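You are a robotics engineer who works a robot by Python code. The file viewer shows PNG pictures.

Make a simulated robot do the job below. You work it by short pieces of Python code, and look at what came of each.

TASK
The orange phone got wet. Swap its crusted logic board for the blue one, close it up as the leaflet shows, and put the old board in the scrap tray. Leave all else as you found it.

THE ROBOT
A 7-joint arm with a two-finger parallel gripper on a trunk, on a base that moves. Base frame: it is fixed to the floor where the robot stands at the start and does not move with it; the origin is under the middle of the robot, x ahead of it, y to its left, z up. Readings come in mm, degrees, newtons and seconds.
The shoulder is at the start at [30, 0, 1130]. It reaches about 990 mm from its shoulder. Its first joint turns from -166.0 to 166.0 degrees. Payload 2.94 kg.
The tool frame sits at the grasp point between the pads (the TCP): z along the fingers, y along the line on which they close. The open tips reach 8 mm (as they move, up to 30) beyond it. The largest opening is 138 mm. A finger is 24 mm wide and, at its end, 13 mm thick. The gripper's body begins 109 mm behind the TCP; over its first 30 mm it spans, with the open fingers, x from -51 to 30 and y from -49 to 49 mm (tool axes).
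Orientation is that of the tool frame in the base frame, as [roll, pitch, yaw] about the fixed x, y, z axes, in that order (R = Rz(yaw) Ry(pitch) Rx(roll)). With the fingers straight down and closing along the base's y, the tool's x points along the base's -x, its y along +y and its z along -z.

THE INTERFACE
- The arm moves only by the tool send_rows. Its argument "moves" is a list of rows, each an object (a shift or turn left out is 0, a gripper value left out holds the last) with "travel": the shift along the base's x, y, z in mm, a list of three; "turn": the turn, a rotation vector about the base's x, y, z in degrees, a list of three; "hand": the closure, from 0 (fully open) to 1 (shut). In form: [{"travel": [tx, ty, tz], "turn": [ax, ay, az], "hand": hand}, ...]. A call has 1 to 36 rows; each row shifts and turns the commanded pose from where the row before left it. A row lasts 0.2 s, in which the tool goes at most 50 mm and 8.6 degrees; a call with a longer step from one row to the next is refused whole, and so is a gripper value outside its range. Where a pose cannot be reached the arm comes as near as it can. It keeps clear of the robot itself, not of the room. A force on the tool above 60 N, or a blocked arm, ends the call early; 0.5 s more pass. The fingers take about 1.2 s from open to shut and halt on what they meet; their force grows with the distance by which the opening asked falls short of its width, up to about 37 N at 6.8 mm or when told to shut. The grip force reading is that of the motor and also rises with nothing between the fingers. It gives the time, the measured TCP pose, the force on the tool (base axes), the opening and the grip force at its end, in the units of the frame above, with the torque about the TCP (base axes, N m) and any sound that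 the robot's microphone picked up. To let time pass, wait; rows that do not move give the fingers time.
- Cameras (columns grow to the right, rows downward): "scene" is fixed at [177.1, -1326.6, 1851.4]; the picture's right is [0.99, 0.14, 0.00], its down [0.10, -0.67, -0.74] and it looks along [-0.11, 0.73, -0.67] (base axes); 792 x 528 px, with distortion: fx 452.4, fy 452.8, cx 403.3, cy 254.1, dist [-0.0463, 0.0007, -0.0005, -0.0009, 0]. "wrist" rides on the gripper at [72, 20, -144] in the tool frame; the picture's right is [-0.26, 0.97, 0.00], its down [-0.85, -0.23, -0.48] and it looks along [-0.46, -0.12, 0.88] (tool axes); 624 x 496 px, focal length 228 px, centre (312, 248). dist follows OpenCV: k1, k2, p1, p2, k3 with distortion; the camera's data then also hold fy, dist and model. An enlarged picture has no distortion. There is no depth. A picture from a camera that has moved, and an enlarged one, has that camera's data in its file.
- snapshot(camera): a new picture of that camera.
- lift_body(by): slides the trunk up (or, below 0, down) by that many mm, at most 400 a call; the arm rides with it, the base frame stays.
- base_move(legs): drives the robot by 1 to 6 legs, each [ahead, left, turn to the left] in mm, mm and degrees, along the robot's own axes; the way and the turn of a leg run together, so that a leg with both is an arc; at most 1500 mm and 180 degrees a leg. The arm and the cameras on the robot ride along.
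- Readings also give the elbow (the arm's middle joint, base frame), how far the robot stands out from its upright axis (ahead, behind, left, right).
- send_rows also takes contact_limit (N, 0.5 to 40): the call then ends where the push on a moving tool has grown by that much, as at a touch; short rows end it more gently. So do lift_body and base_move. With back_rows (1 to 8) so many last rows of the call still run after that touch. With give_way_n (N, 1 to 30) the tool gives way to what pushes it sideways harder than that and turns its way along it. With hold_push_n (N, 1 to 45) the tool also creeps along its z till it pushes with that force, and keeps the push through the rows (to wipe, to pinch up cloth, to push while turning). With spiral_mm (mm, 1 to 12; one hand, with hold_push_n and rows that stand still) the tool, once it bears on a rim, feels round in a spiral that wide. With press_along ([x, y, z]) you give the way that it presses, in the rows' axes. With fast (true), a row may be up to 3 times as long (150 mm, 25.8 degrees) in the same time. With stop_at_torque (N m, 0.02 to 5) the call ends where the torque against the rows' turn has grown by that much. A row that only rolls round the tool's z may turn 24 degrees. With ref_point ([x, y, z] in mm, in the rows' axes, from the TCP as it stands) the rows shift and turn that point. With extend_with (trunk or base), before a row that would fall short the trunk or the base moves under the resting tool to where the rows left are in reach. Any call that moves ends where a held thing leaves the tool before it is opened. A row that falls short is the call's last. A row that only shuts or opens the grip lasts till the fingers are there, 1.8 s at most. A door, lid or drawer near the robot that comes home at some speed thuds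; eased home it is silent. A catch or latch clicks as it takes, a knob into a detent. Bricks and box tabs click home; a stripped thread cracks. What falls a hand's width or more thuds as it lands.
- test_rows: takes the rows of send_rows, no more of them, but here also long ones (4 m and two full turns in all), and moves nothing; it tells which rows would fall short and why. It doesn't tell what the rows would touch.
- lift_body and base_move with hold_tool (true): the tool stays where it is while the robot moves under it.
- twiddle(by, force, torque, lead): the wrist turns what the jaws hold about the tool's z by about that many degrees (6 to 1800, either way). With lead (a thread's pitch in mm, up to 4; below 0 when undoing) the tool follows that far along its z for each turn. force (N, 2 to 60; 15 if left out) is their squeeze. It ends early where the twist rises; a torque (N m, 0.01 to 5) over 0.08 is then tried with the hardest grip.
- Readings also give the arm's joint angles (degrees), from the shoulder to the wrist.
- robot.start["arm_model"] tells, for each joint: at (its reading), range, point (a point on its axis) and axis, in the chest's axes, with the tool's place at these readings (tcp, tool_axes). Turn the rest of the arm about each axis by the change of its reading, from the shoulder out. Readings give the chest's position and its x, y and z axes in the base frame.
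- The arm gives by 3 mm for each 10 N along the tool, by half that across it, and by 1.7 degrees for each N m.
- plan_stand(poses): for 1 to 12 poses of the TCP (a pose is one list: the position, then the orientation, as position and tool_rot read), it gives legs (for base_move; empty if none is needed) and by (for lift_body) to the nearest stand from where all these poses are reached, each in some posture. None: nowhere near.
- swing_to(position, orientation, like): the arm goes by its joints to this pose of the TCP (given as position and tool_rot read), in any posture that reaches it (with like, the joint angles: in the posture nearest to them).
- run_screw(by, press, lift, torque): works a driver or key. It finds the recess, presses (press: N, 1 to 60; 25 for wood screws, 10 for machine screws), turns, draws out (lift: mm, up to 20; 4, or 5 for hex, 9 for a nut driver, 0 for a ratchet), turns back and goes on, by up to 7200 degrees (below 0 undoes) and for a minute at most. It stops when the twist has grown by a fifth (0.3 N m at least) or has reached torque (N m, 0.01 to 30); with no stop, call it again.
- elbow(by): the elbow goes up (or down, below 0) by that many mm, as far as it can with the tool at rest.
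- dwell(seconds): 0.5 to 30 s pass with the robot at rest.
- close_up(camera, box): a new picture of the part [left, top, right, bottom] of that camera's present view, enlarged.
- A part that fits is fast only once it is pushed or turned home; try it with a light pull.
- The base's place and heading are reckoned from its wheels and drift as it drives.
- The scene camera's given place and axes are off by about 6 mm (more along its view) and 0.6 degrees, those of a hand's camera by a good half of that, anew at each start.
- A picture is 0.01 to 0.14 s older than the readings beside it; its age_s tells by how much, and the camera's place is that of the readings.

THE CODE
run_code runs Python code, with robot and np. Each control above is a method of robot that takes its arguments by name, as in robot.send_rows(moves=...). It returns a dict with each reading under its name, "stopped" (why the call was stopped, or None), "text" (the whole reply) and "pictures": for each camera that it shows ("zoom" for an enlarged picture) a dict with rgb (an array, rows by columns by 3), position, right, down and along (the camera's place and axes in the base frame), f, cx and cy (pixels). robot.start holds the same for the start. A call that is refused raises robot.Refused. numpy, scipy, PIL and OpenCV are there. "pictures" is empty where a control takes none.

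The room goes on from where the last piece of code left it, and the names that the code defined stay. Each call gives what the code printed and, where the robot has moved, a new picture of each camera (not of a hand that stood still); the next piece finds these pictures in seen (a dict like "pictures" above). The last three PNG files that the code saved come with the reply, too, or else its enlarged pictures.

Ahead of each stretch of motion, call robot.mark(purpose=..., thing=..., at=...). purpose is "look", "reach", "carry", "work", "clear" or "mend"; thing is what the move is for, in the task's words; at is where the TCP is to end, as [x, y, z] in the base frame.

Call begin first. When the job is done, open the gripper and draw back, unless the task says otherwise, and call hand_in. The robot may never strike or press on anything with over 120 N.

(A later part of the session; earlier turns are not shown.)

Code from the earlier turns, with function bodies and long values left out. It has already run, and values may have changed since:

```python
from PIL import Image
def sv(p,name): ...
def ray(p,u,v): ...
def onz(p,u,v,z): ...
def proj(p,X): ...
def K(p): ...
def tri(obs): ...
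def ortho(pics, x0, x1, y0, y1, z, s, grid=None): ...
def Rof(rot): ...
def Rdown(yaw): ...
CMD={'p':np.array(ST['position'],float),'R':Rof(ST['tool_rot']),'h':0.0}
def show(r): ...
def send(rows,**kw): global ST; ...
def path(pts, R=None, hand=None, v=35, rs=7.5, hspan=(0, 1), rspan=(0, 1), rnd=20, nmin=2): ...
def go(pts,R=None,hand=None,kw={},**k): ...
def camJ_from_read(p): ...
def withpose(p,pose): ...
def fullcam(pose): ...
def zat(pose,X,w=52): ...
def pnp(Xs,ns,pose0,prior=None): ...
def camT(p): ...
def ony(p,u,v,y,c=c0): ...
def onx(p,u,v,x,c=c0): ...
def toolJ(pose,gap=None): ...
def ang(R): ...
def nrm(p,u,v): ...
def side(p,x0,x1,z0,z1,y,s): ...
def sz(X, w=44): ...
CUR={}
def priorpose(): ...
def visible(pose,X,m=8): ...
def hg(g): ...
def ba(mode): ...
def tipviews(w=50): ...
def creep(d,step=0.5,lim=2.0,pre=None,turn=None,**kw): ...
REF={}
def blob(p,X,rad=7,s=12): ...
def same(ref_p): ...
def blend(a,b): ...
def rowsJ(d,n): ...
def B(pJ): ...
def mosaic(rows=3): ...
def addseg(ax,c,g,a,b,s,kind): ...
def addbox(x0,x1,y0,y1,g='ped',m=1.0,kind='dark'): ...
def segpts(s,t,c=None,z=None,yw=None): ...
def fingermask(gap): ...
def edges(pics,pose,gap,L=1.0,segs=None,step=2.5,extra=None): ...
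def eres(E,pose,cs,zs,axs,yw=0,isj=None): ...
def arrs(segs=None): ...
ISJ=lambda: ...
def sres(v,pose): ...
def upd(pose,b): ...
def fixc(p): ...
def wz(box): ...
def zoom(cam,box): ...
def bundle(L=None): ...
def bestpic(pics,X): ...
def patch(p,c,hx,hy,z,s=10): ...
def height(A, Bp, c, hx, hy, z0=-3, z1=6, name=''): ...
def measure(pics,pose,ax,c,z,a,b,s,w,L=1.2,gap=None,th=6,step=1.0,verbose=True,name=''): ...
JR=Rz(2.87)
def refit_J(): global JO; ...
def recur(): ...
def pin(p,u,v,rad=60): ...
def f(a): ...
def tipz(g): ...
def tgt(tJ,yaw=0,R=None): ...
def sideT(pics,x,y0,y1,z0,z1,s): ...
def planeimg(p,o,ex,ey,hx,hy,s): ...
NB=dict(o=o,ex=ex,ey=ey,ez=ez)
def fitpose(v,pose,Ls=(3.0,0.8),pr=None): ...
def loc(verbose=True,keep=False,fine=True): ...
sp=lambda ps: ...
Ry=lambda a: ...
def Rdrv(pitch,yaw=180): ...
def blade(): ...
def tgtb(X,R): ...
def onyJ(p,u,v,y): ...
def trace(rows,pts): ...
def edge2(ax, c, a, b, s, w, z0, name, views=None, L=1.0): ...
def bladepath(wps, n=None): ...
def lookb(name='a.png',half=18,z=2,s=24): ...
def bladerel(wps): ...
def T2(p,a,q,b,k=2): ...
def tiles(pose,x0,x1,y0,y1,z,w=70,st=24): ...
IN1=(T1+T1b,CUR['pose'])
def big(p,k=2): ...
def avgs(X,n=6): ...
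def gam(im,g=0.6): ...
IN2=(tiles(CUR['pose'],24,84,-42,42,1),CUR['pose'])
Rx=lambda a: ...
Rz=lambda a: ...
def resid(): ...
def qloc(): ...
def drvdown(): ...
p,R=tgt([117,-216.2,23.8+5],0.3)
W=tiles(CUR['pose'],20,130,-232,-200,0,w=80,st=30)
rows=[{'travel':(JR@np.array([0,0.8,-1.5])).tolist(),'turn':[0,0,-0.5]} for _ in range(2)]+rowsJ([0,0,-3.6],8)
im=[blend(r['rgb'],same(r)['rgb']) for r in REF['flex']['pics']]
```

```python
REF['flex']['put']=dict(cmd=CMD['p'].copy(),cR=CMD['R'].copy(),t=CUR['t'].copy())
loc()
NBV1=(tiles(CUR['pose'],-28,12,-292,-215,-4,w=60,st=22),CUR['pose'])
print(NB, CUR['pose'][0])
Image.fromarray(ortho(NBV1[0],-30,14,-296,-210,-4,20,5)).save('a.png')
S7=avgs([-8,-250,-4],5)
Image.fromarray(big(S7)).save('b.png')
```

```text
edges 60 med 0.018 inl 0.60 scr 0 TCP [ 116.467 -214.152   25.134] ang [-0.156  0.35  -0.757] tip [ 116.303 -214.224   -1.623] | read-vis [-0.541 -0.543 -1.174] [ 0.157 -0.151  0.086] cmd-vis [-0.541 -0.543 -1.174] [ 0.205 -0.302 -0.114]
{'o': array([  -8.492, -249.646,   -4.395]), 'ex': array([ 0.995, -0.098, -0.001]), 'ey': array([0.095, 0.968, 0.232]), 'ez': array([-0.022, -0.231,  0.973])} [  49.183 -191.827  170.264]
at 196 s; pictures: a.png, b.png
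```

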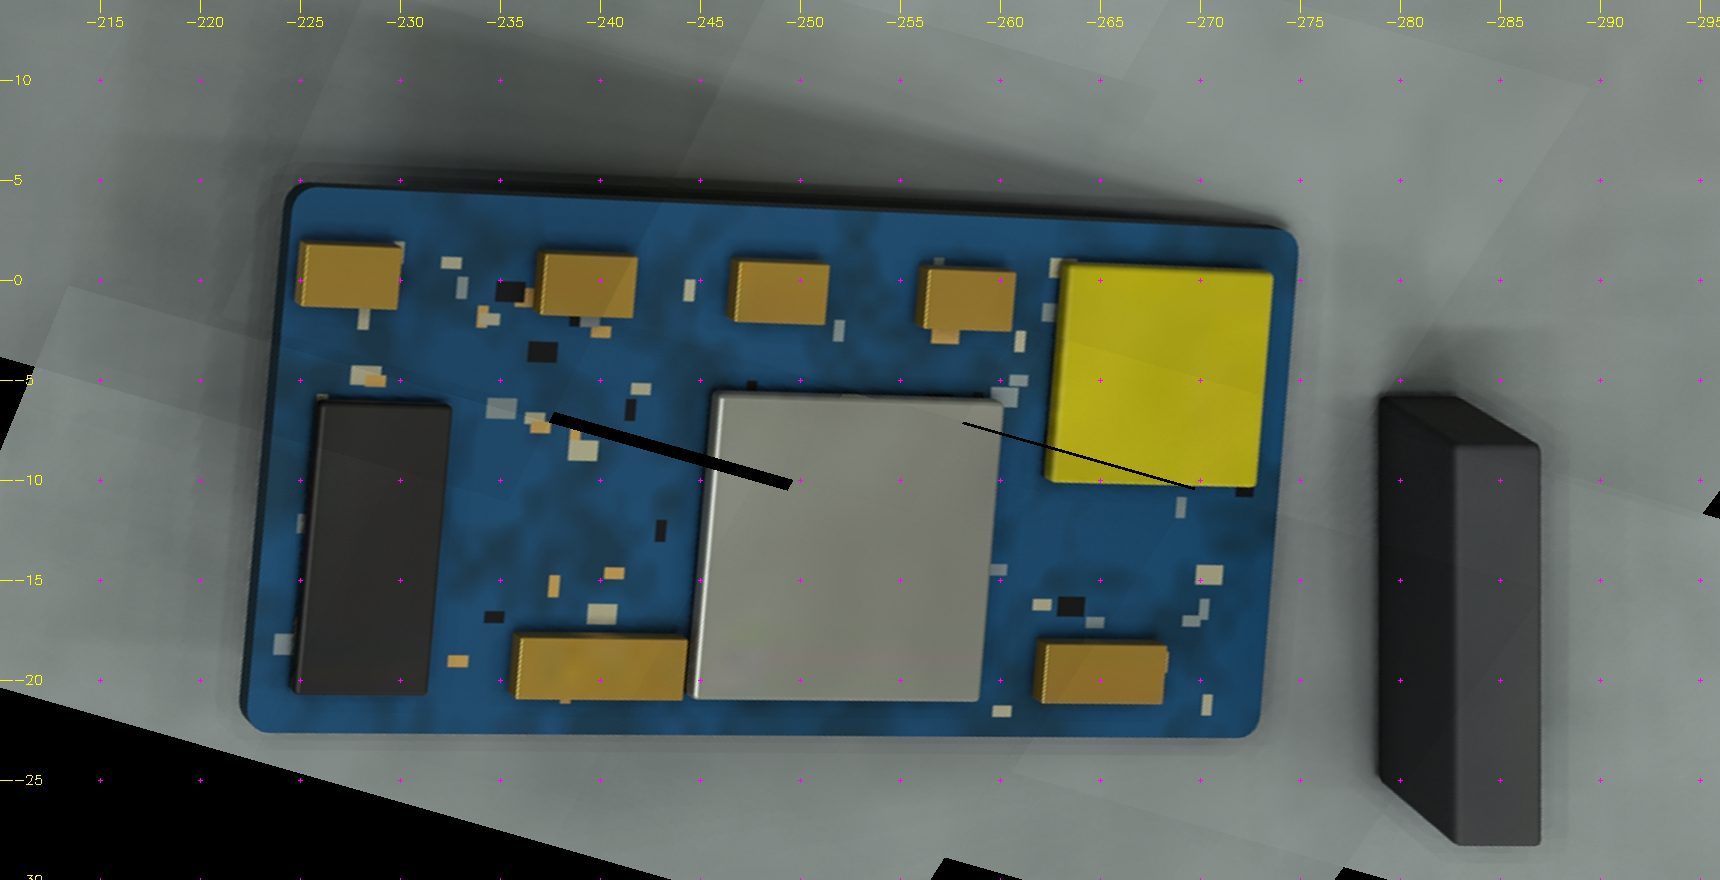

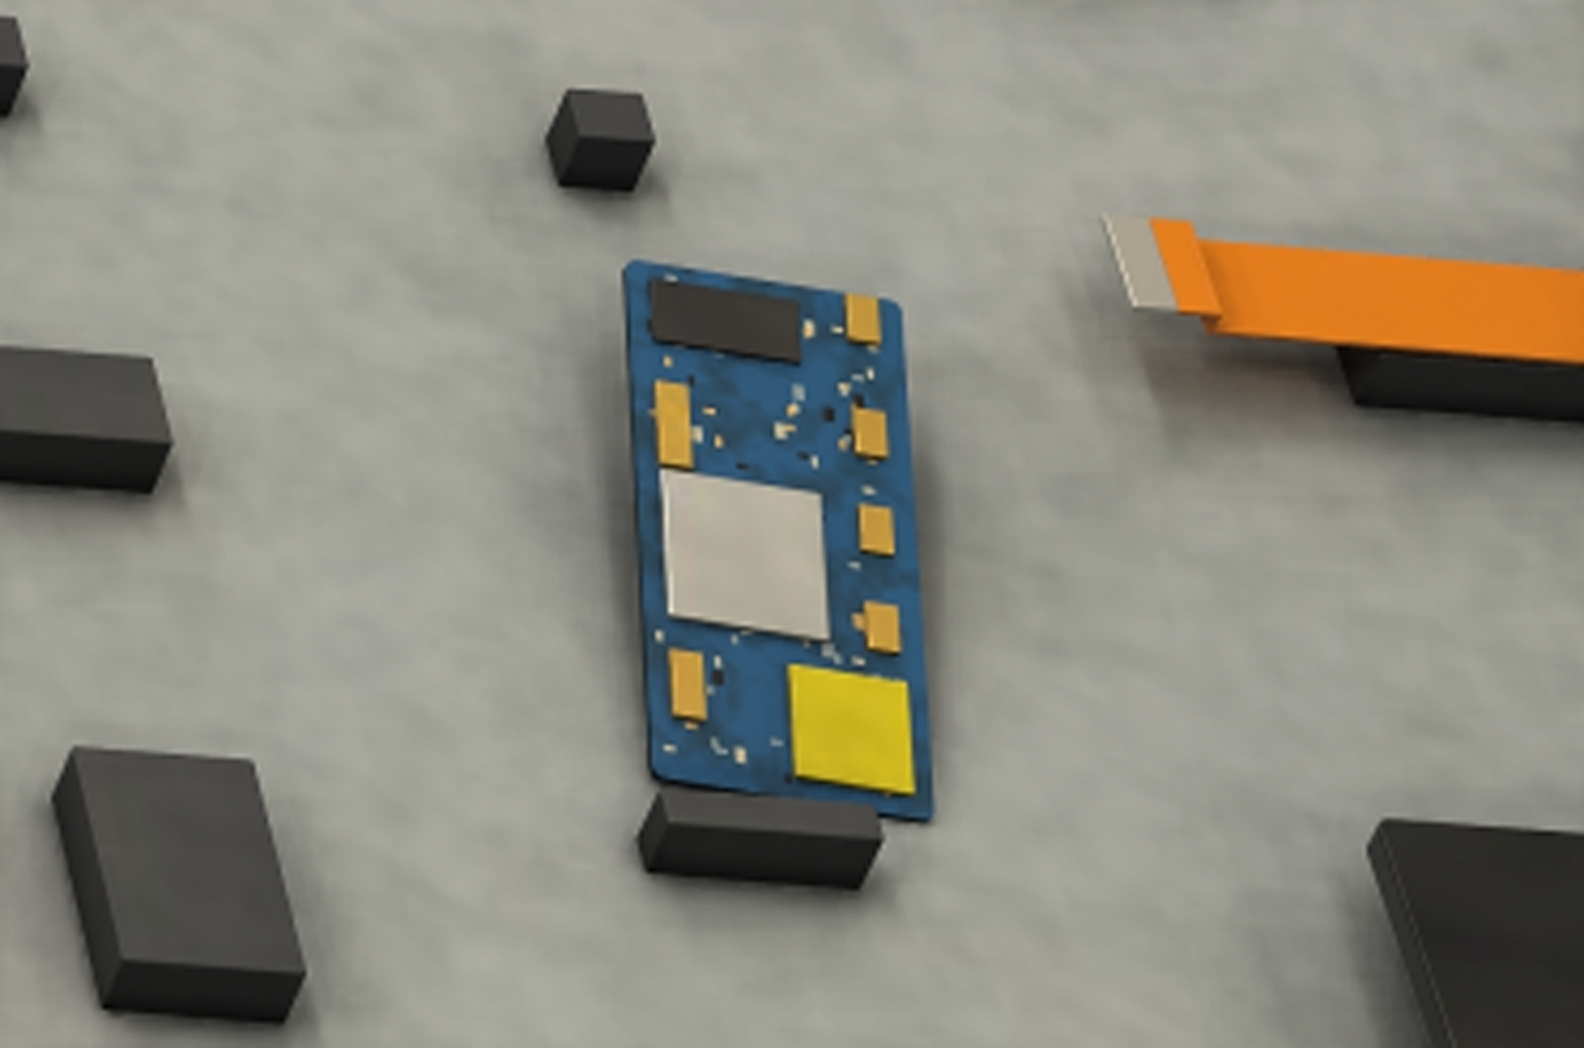

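```python
robot.mark(purpose='clear',thing='flex cable',at=(CMD['p']+[0,0,30]).tolist())
send([{'hand':hg(16),'travel':[0,0,0.2]},{'travel':[0,0,0.3]}])
D=REF['driver_mat'];p=D['cmd']+JR@np.array([-1.0,0,6.])
robot.mark(purpose='reach',thing='flat driver',at=D['cmd'].tolist())
send(path([CMD['p']+[0,0,40],p+[0,0,50],p],D['cR'],rspan=(0.1,0.9),v=42,rnd=30,rs=8.4)+[{}])
qloc();print(D['t'],D['tip'])
q=zat(CUR['pose'],[21,75,-11],70)
a=ortho([q],10,32,52,100,-10.65,25,2);Image.fromarray(a).save('a.png')
sv(sz([80,-216,0],50),'b.png')
```

```text
t 196.9 pos [738.7, -396.8, 890.2] rot [180.0, -0.2, -177.8] F [-0.2, -1.1, -0.7] M [0.01, -0.01, 0.0] gap 16.1 grip 0.0 stop None | cmd [ 738.4 -396.3  890.5]
   >> joints allow a turn about the tool's z of: [230.0, -180.0]
t 201.4 pos [627.1, -65.8, 884.3] rot [-179.9, -0.1, -87.3] F [-0.4, 0.1, -0.5] M [0.0, -0.01, 0.04] gap 16.1 grip 0.1 stop None | cmd [626.301 -65.65  885.5  ]
   >> joints allow a turn about the tool's z of: [310.0, -140.0]
edges 86 med 0.026 inl 1.00 scr 2 TCP [ 21.394 121.163  18.771] ang [-0.017  0.025 89.794] tip [ 21.392 121.15   -8.432] | read-vis [-0.08  -0.199 -0.511] [-0.074 -0.104  0.036] cmd-vis [-0.871 -0.01   0.689] [0.077 0.045 0.036]
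[ 19.8   120.946  13.275] [ 19.715  55.979 -10.787]
at 201 s; pictures: scene, wrist, a.png, b.png
```

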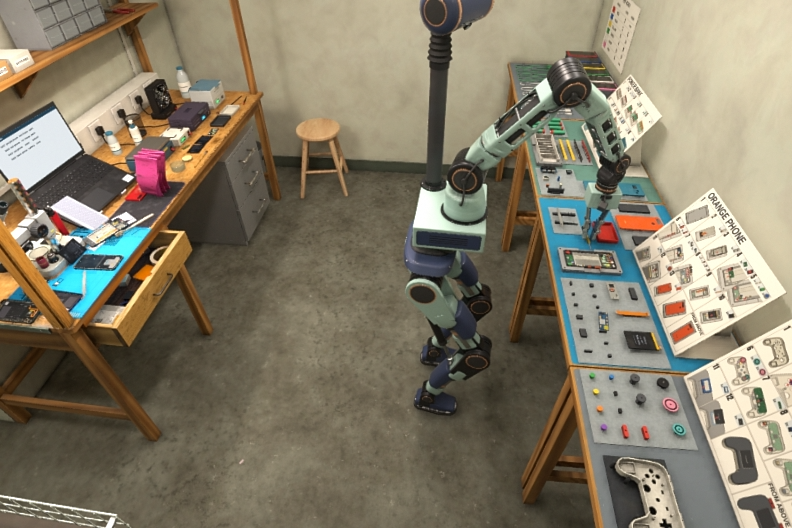

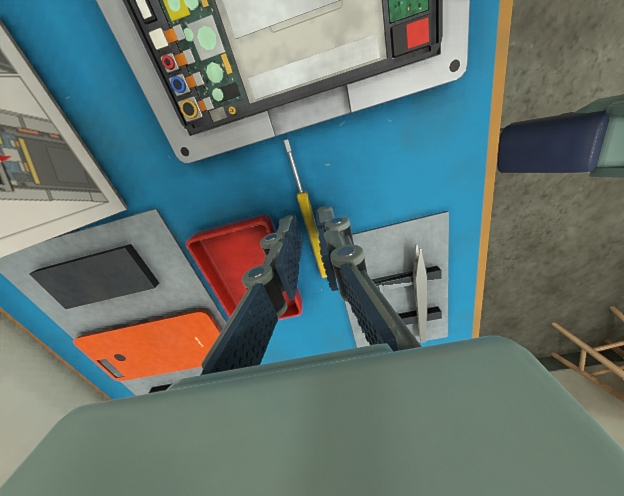

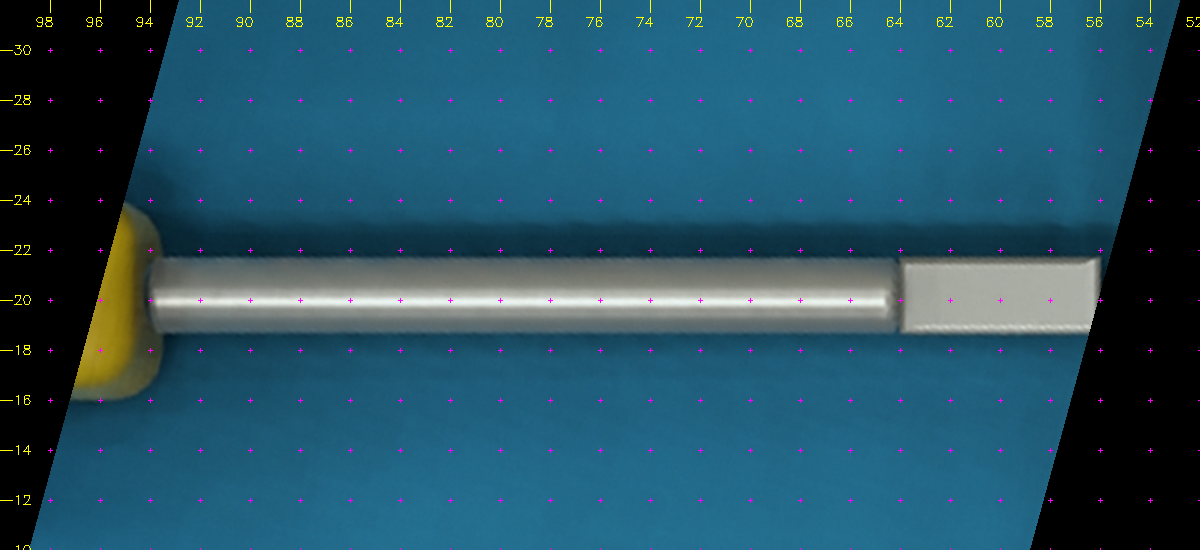

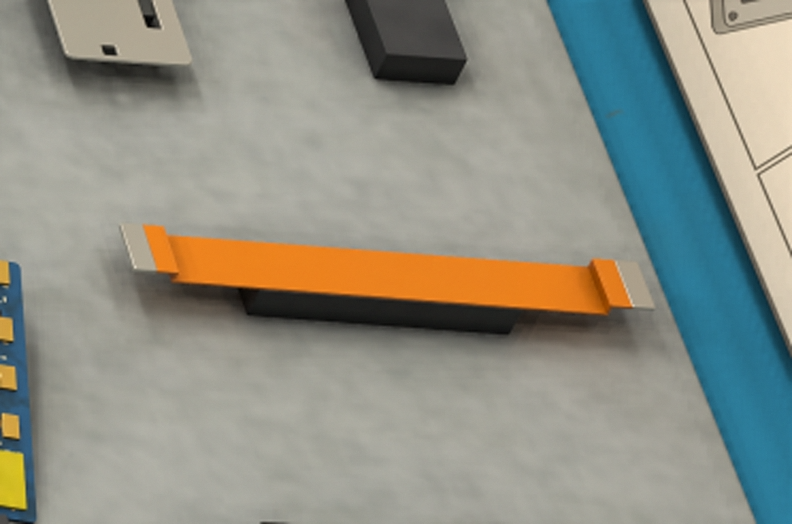

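```python
d=np.array([20.2,121.0,12.9])-CUR['t']
send(rowsJ(d*0.7,1)+rowsJ(d*0.3,1)+[{'hand':hg(8)},{'hand':1.0},{},{}])
qloc()
q=zat(CUR['pose'],[20,65,-11],40)
Image.fromarray(ortho([q],14,28,52,72,-10.65,40,2)).save('a.png')
print(blade())
```

```text
t 203.5 pos [625.9, -66.3, 878.5] rot [180.0, -0.1, -87.4] F [-0.1, -0.4, 0.8] M [0.04, 0.0, -0.02] gap 8.0 grip 36.6 stop None | cmd [625.117 -65.872 879.629]
   >> mean force: [-0.17, -0.04, 0.08]
   >> joints allow a turn about the tool's z of: [310.0, -140.0]
edges 85 med 0.025 inl 1.00 scr 2 TCP [ 20.052 120.879  12.922] ang [-0.039 -0.009 89.756] tip [ 20.066 120.87  -13.332] | read-vis [ 0.038 -0.355 -0.463] [-0.081  0.031 -0.026] cmd-vis [-0.723  0.111  0.666] [0.069 0.081 0.074]
[ 19.927  55.879 -11.052]
at 204 s; pictures: scene, wrist, a.png
```

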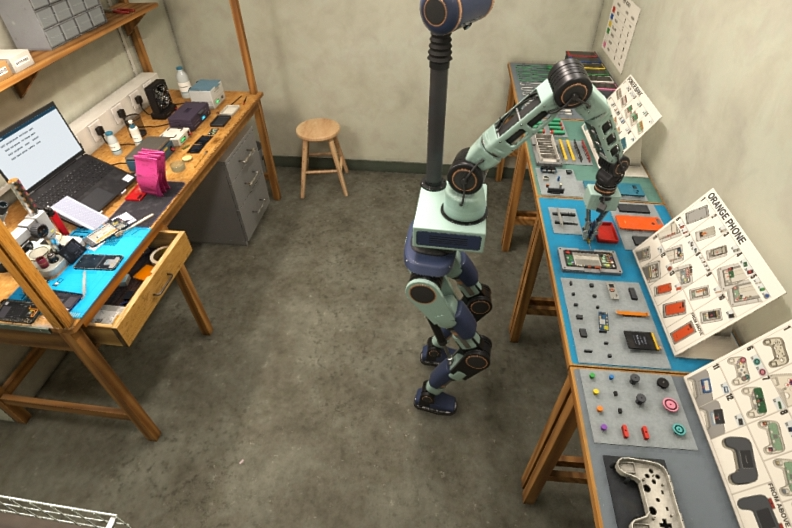

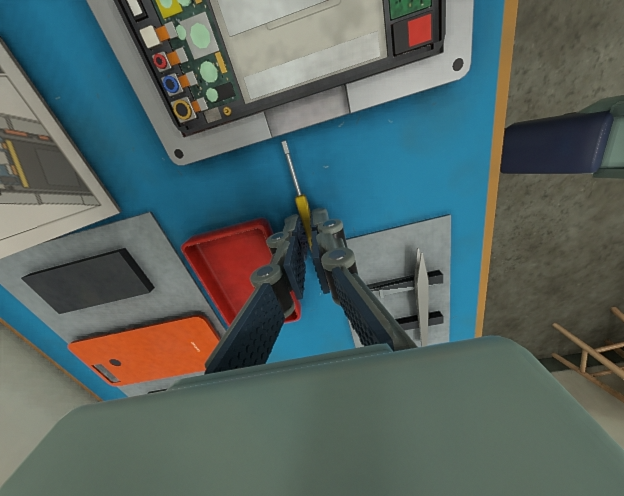

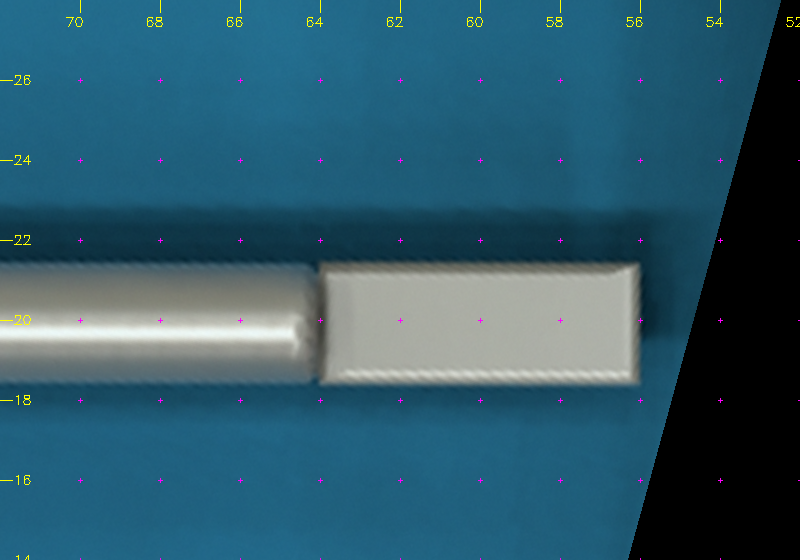

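```python
BL=CUR['R'].T@(np.array([19.93,56.0,-10.85])-CUR['t']);print(BL)
REF['driver2']=dict(pic=zat(CUR['pose'],blade(),40))
p,R=tgtb([62.6,-3.6,5.0],Rdrv(22,90))
robot.mark(purpose='carry',thing='flat driver',at=p.tolist())
rows=path([CMD['p']+[0,0,38],p+[0,0,12],p],R,v=20,rnd=16,rspan=(0.25,0.9))
print(np.round(trace(rows,[BL,BL-[118,0,0]]),1))
send(rows+[{}])
loc();lookb('a.png',half=12,z=1.0,s=34)
IN3=(tiles(CUR['pose'],24,84,-42,42,1),CUR['pose'])
Image.fromarray(ortho(IN3[0],24,82,-40,40,1.0,22,5)).save('b.png');print(CUR['pose'][0])
```

```text
[64.871 -0.142 23.794]
[[ 19.3  56.1  -6.7  19.6 174.1  -6.6]
 [ 19.3  56.1   3.   19.6 174.1   3.1]
 [ 19.6  55.7  16.9  19.9 173.7  17.7]
 [ 25.3  47.1  25.9  25.6 164.9  32.1]
 [ 34.6  33.2  24.2  35.  150.2  39.3]
 [ 44.   20.   21.8  44.4 135.3  46.9]
 [ 52.6   8.4  19.6  53.  121.2  54.2]
 [ 59.7  -1.2  18.1  60.1 109.2  59.7]
 [ 61.7  -3.4   9.2  62.  105.9  53.5]
 [ 61.7  -3.4   5.6  62.  105.9  49.9]]
t 205.8 pos [672.4, -136.4, 918.2] rot [-179.9, 22.0, -87.2] F [0.0, -0.1, -0.2] M [-0.01, 0.01, 0.02] gap 8.0 grip 36.6 stop None | cmd [ 671.137 -136.902  918.069]
   >> joints allow a turn about the tool's z of: [310.0, -120.0]
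edges 126 med 0.012 inl 1.00 scr 3 TCP [62.477 48.773 52.896] ang [ 17.309 -17.301  88.754] tip [62.477 58.633 28.564] | read-vis [ 0.545 -0.589 -0.737] [-0.06  -0.104 -0.077] cmd-vis [-0.741 -1.027 -0.868] [-0.01   0.039 -0.139]
blade [62.582 -2.413  6.481]
[ 41.402 -69.034 161.367]
at 206 s; pictures: scene, wrist, a.png, b.png
```

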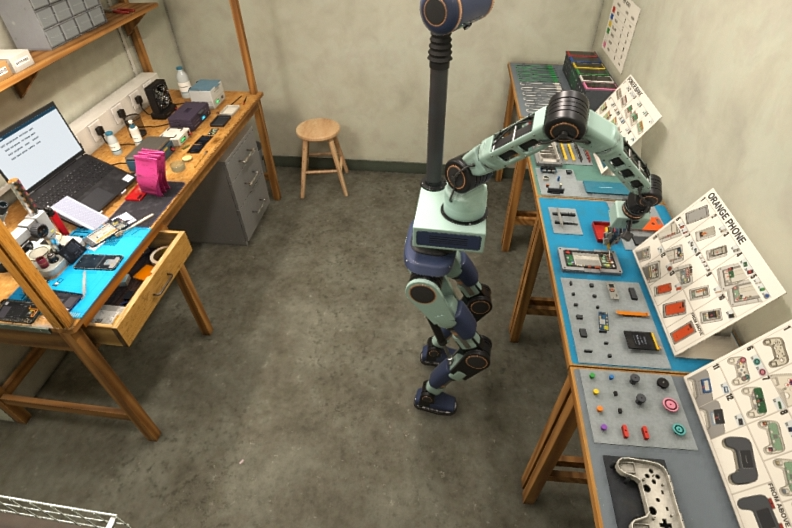

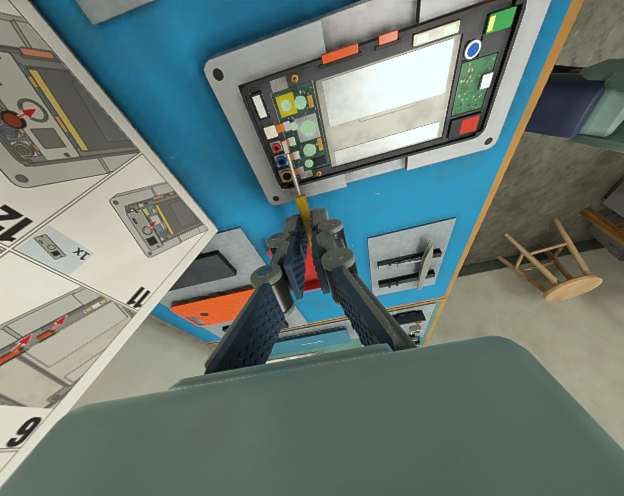

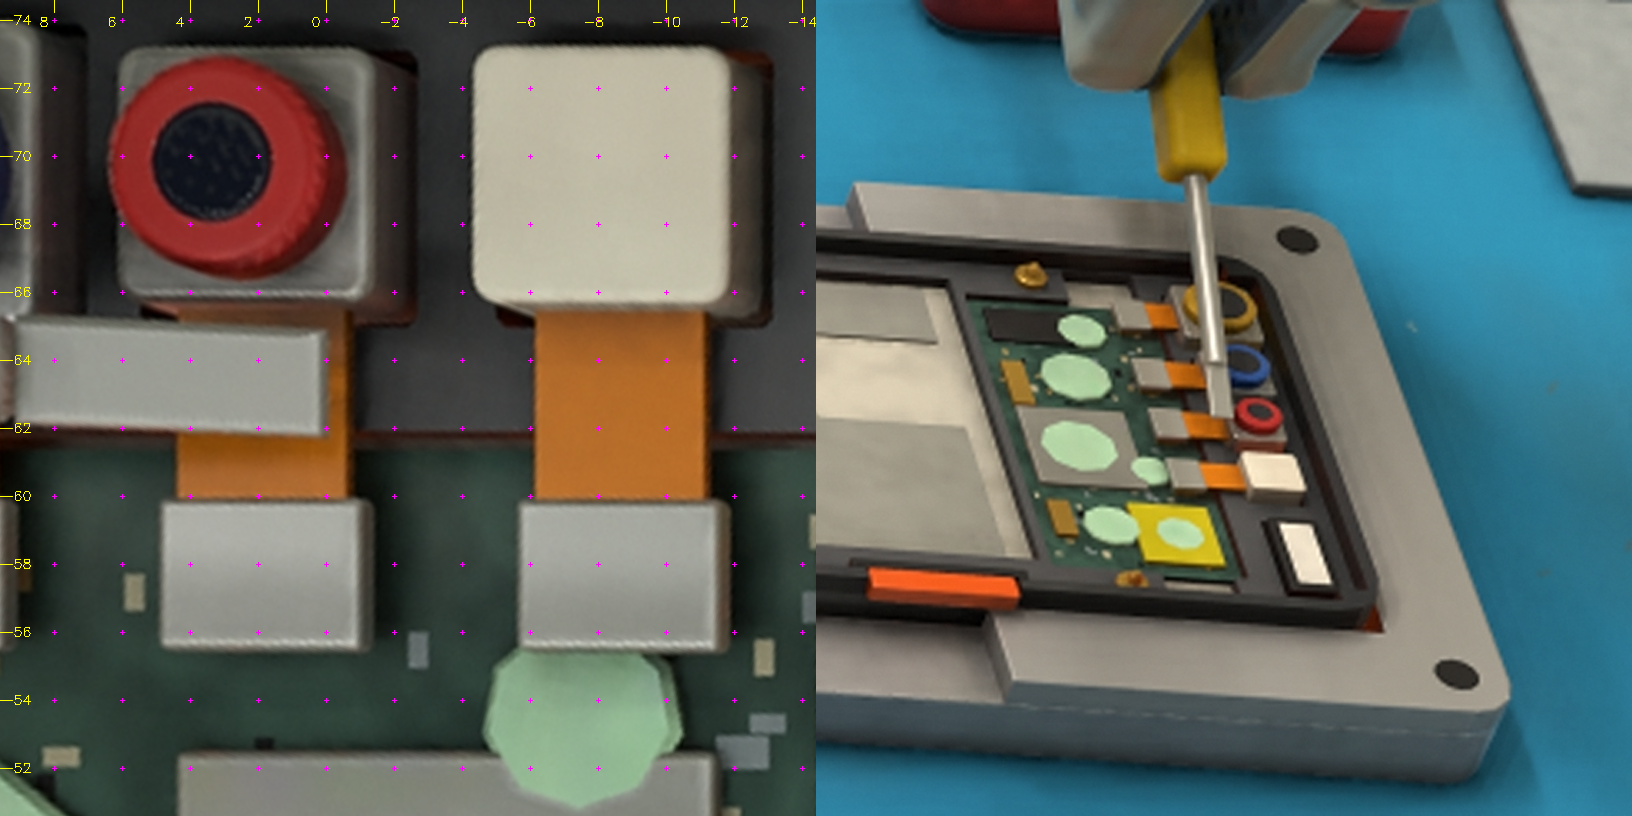

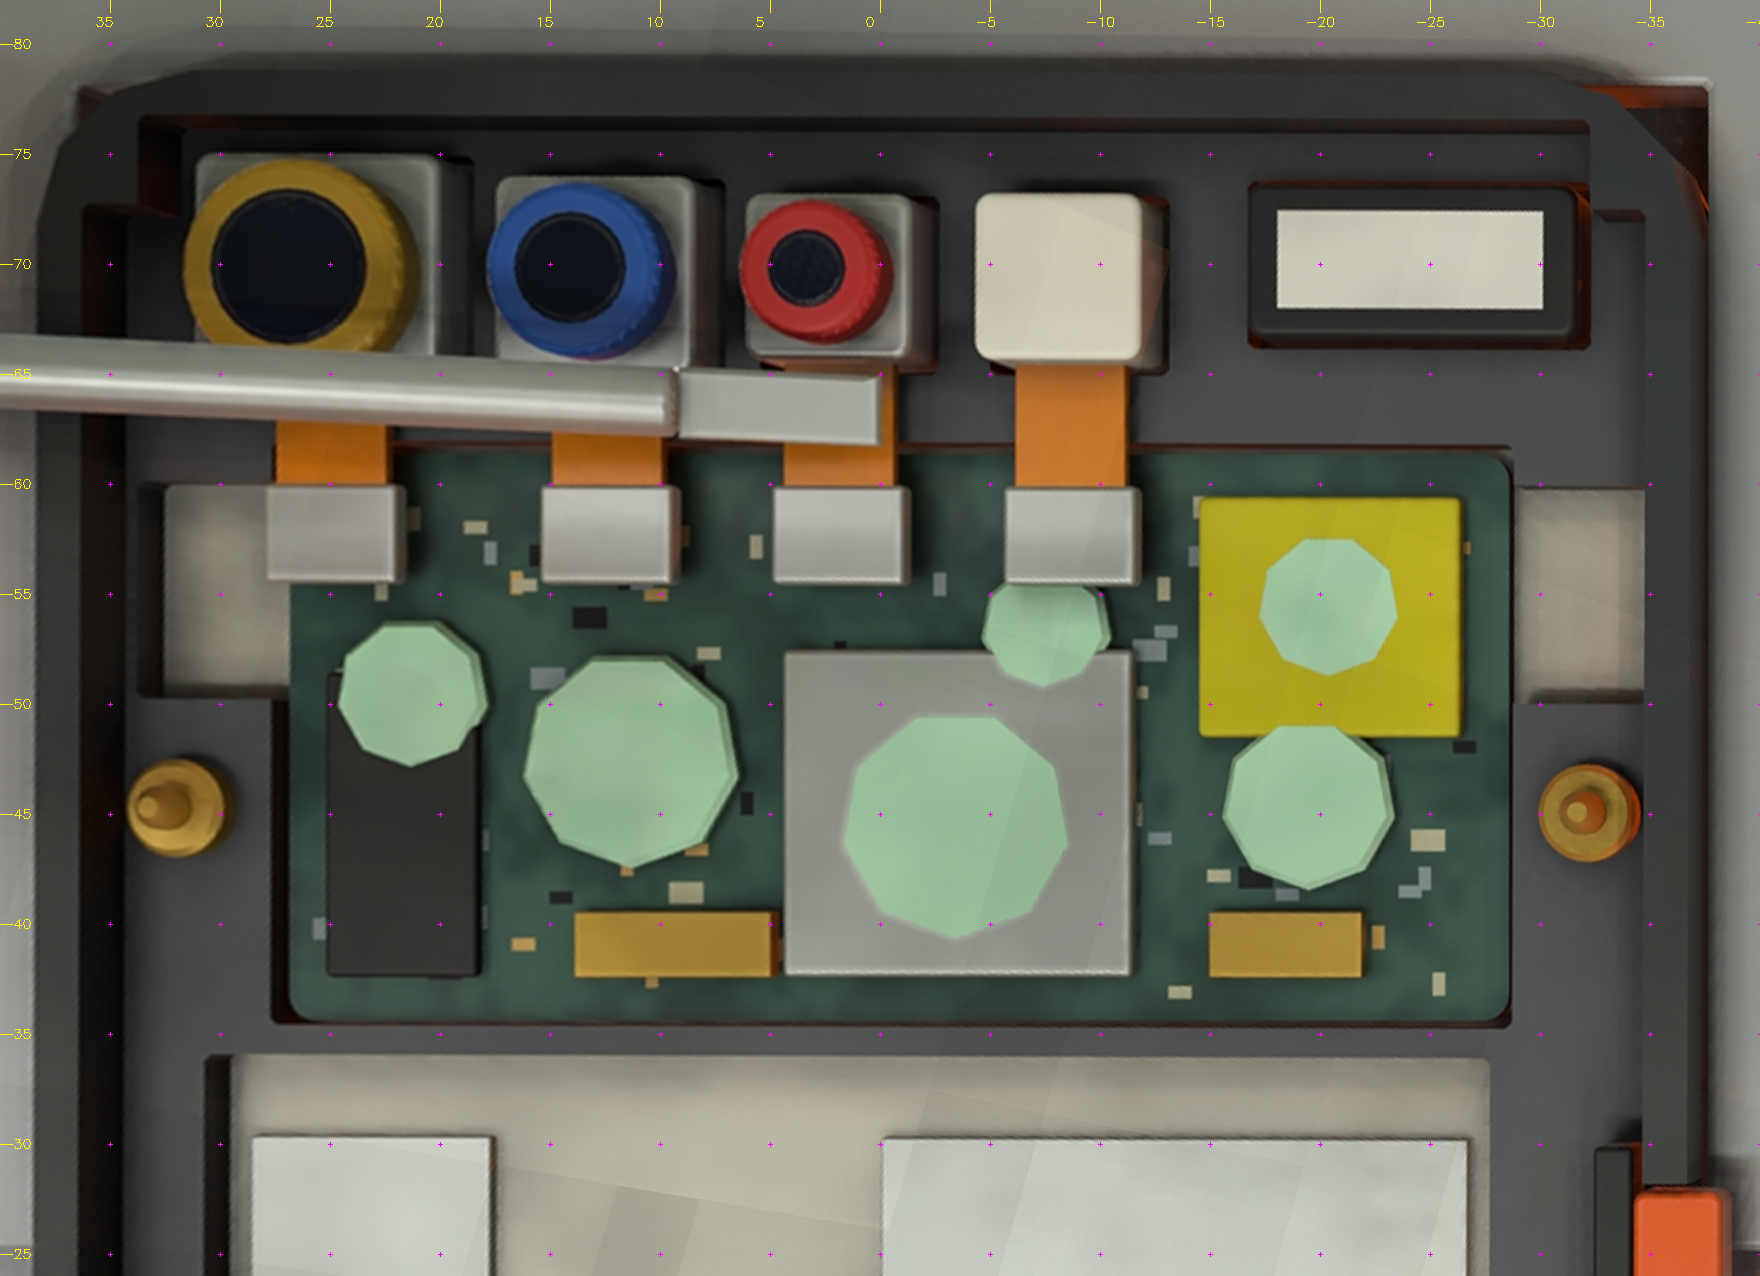

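```python
def prof(pics,x0,x1,y0,y1,z,ax=1,s=50):
    im=ortho(pics,x0,x1,y0,y1,z,s).astype(float)
    if ax==1: return np.arange(y1,y0,-1/s)[:im.shape[1]],im.mean(0)
    return np.arange(x1,x0,-1/s)[:im.shape[0]],im.mean(1)
def zz(X,n=4):
    L=[zat(CUR['pose'],X,36) for _ in range(n)];p=dict(L[0]);p['rgb']=np.mean([l['rgb'].astype(float) for l in L],0).astype(np.uint8);return p
za=zz([58,22,1]);zb=zz([39,5,0]);zc=zz([58,5,1])
Image.fromarray(gam(np.hstack([ortho([za],54,62,17,25,1.4,75,1),ortho([zc],54,62,5,13,1.4,75,1),ortho([zb],35,43,1,9,0.1,75,1)]),0.8)).save('a.png')
for nm,c,hx,hy in (('conn y',(57.9,24.6),3.2,4),('conn b',(57.9,12.2),3.2,4),('conn w',(57.9,-9),3.2,4),('board1',(56.5,17.3),2.5,2.5),('board2',(43.5,-24.5),2.5,2.5),('can',(48,-11),2.5,1.5),('chip',(56,-26),2.5,1.5)):
    height(IN1[0],IN2[0],c,hx,hy,z0=-2,z1=3,name=nm)
```

```text
conn y         z 1.30 ncc 0.90 at [57.993 24.758]
conn b         z 1.20 ncc 0.90 at [58.006 12.33 ]
conn w         z 1.10 ncc 0.84 at [58.02  -8.951]
board1         z -0.50 ncc 0.57 at [56.815 17.772]
board2         z -0.20 ncc 0.89 at [ 43.631 -24.555]
can            z -0.20 ncc 0.91 at [ 48.181 -10.903]
chip           z 0.00 ncc 0.95 at [ 56.247 -26.065]
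at 206 s; pictures: a.png
```

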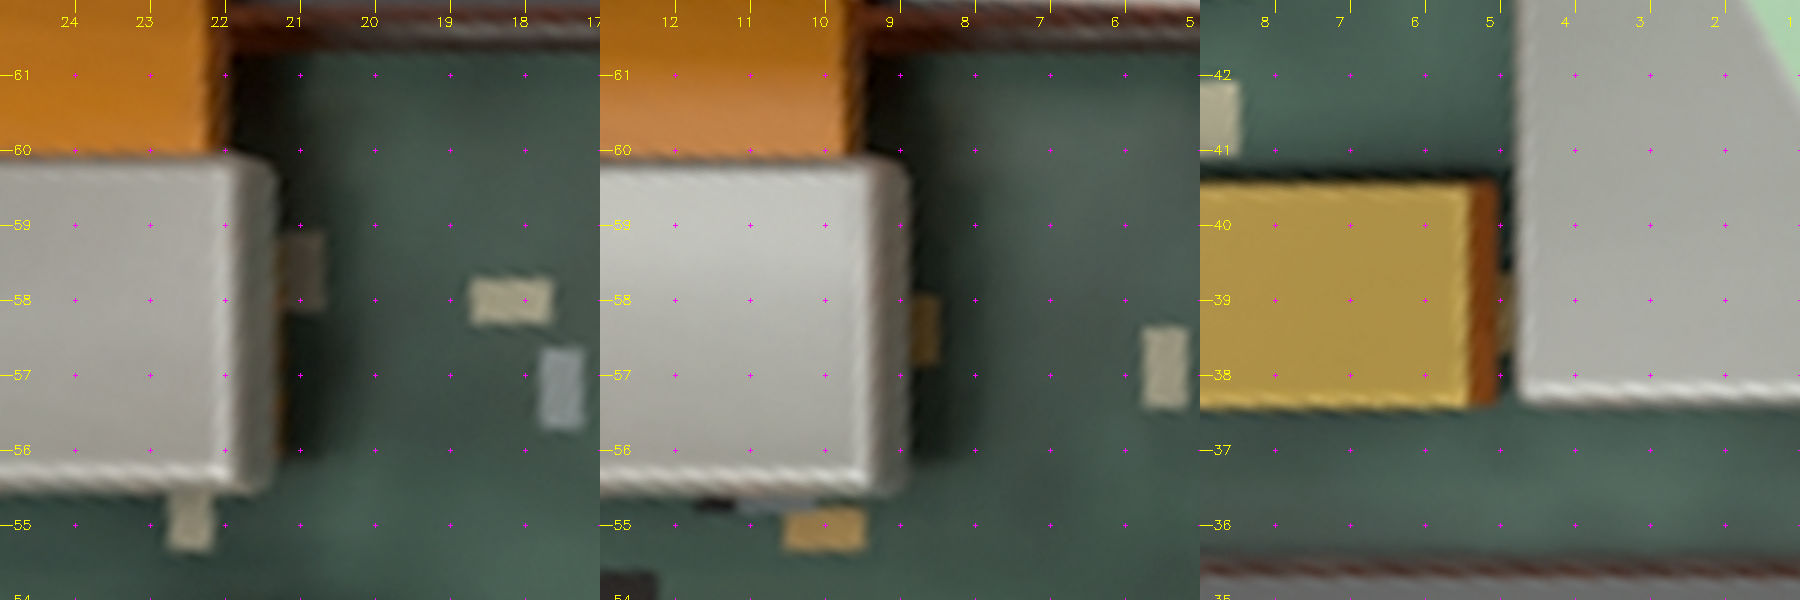

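```python
def bladeto(X,pre=0.7,lim=4,up=1.4):
    d=np.array(X,float)-blade()
    rows=rowsJ([d[0],d[1],d[2]+up],max(2,int(np.linalg.norm(d)/2.0)))+rowsJ([0,0,-up-pre],3)+[{},{}]
    send(rows,contact_limit=lim)
robot.mark(purpose='work',thing='white camera (unplug and tip up with the driver)',at=(CMD['p']+JR@np.array([0,-8,-6])).tolist())
bladeto([62.7,-4.9,0.5])
qloc();lookb('a.png',half=10,z=1.0,s=40)
```

```text
t 207.6 pos [672.8, -138.8, 912.4] rot [-179.9, 21.9, -87.1] F [0.0, 0.4, -0.1] M [-0.05, -0.01, 0.03] gap 8.0 grip 37.0 stop None | cmd [ 671.379 -139.38   911.388]
   >> mean force: [-0.43, 0.47, 0.52]
   >> joints allow a turn about the tool's z of: [310.0, -120.0]
edges 122 med 0.013 inl 1.00 scr 3 TCP [62.154 46.143 46.579] ang [ 17.156 -17.186  88.769] tip [62.165 55.93  22.218] | read-vis [ 1.148 -0.376 -0.22 ] [ 0.012 -0.081  0.031] cmd-vis [-0.3   -0.884 -1.231] [ 0.162  0.062 -0.132]
blade [62.271 -5.182  0.317]
at 208 s; pictures: scene, wrist, a.png
```

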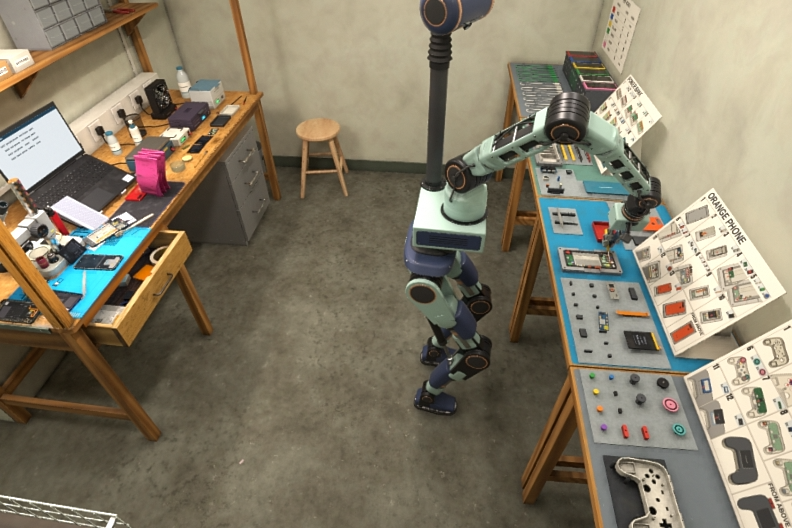

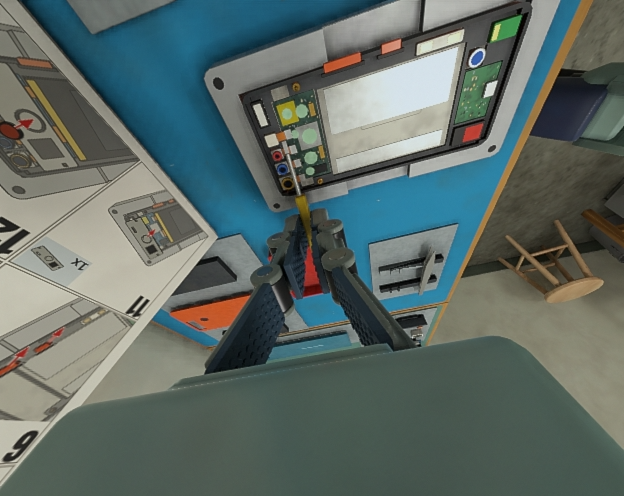

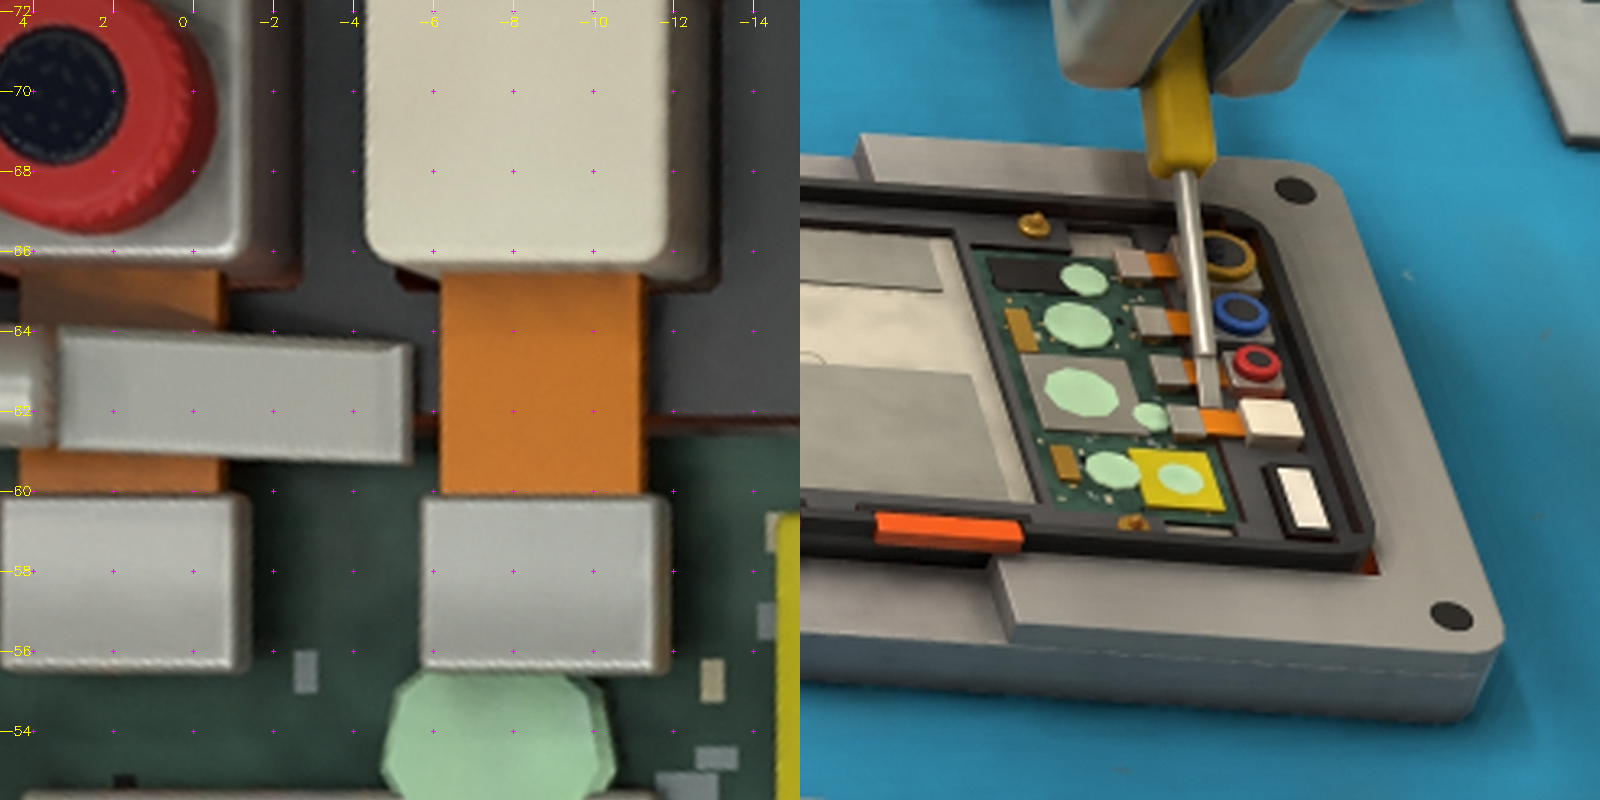

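```python
rows=rowsJ([0.4,-0.7,-0.5],1)+rowsJ([0,-5.0,0],6)+[{},{},{}]
send(rows,contact_limit=9)
qloc();lookb('a.png',half=11,z=2.0,s=38)
```

```text
t 209.8 pos [673.0, -141.1, 912.6] rot [-179.8, 22.2, -87.1] F [-1.8, 5.2, 2.9] M [0.12, 0.02, -0.02] gap 8.0 grip 37.0 stop None | cmd [ 672.064 -145.053  910.888]
   >> mean force: [-0.48, 6.05, 2.95]
   >> joints allow a turn about the tool's z of: [310.0, -120.0]
edges 116 med 0.011 inl 1.00 scr 3 TCP [62.403 44.224 46.747] ang [ 17.453 -17.446  88.825] tip [62.396 54.161 22.446] | read-vis [ 0.982 -0.764 -0.188] [-0.039 -0.178 -0.104] cmd-vis [-0.15  -4.665 -1.9  ] [-0.189  0.057 -0.228]
blade [62.603 -6.816  0.172]
at 210 s; pictures: scene, wrist, a.png
```

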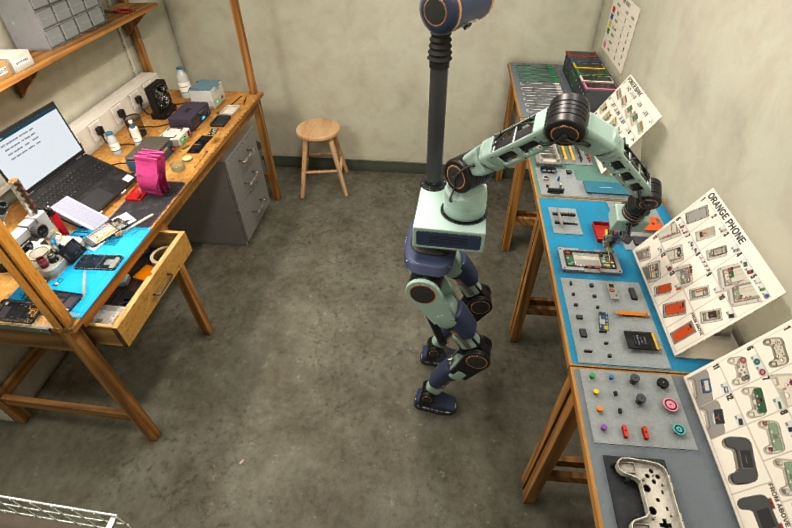

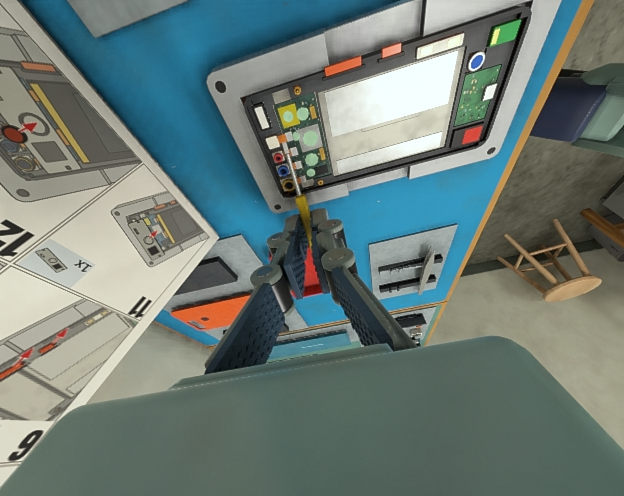

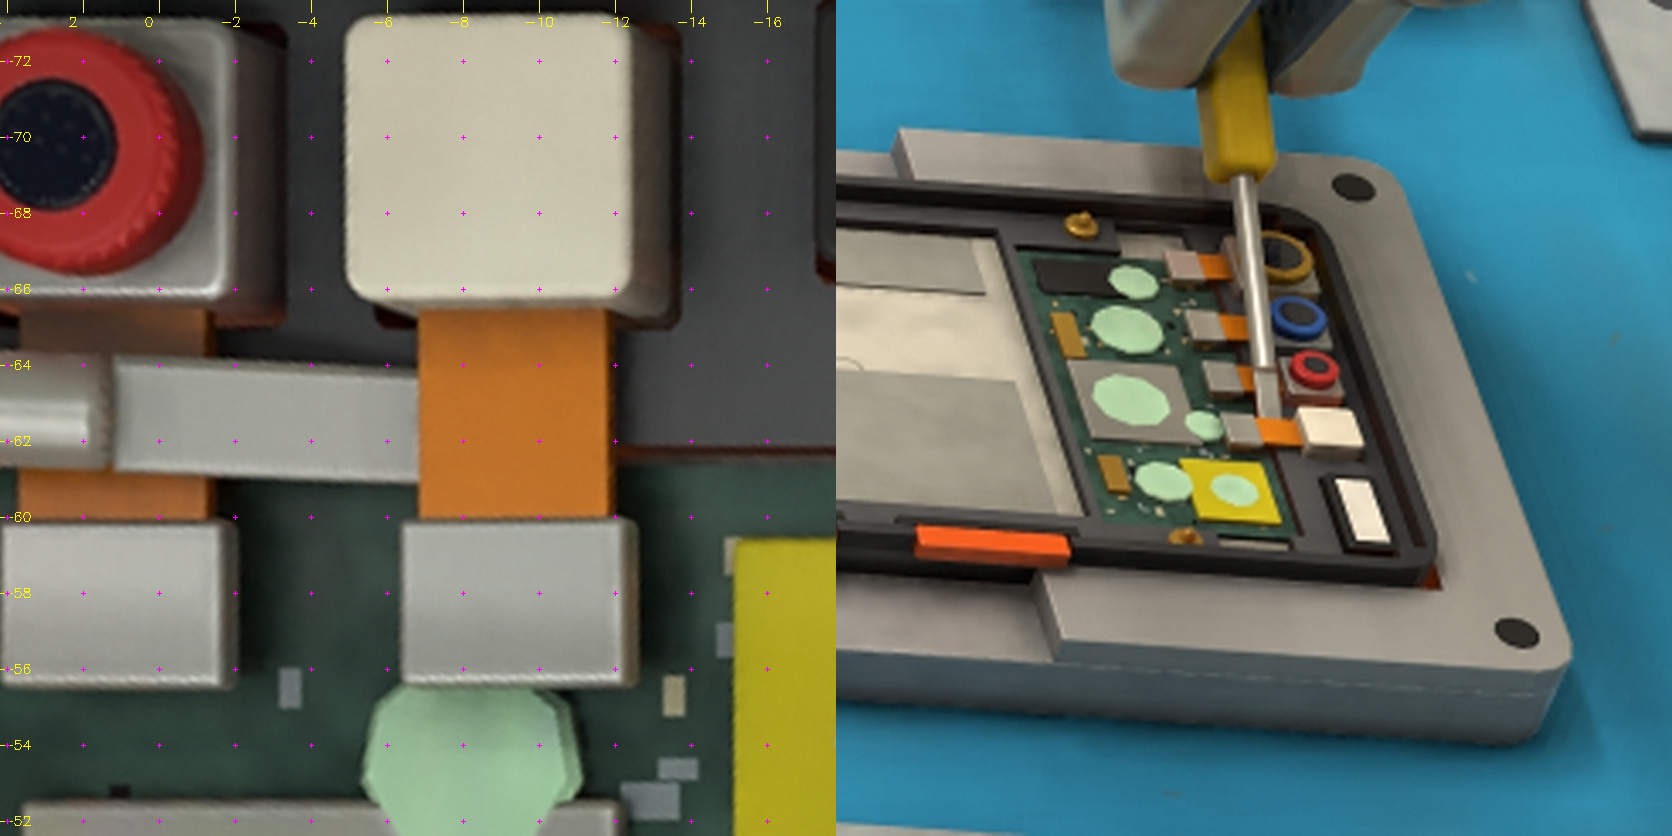

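```python
rows=rowsJ([0,-2.0,0.4],4)+[{},{},{}]
send(rows,contact_limit=7)
qloc();lookb('a.png',half=11,z=2.0,s=38)
```

```text
t 211.4 pos [674.2, -146.8, 912.2] rot [-179.9, 22.0, -87.2] F [0.3, -1.2, -0.3] M [-0.03, 0.01, -0.01] gap 8.0 grip 36.8 stop None | cmd [ 672.164 -147.05   911.288]
   >> mean force: [0.16, 0.66, 0.7]
   >> joints allow a turn about the tool's z of: [310.0, -120.0]
   >> heard: pop
edges 111 med 0.011 inl 1.00 scr 3 TCP [62.654 39.279 46.479] ang [ 17.147 -17.186  88.769] tip [62.668 49.064 22.116] | read-vis [ 1.645 -1.572 -0.319] [ 0.117 -0.076 -0.067] cmd-vis [-0.4   -1.72  -1.231] [ 0.167  0.067 -0.13 ]
blade [ 62.773 -12.05    0.221]
at 211 s; pictures: scene, wrist, a.png
```

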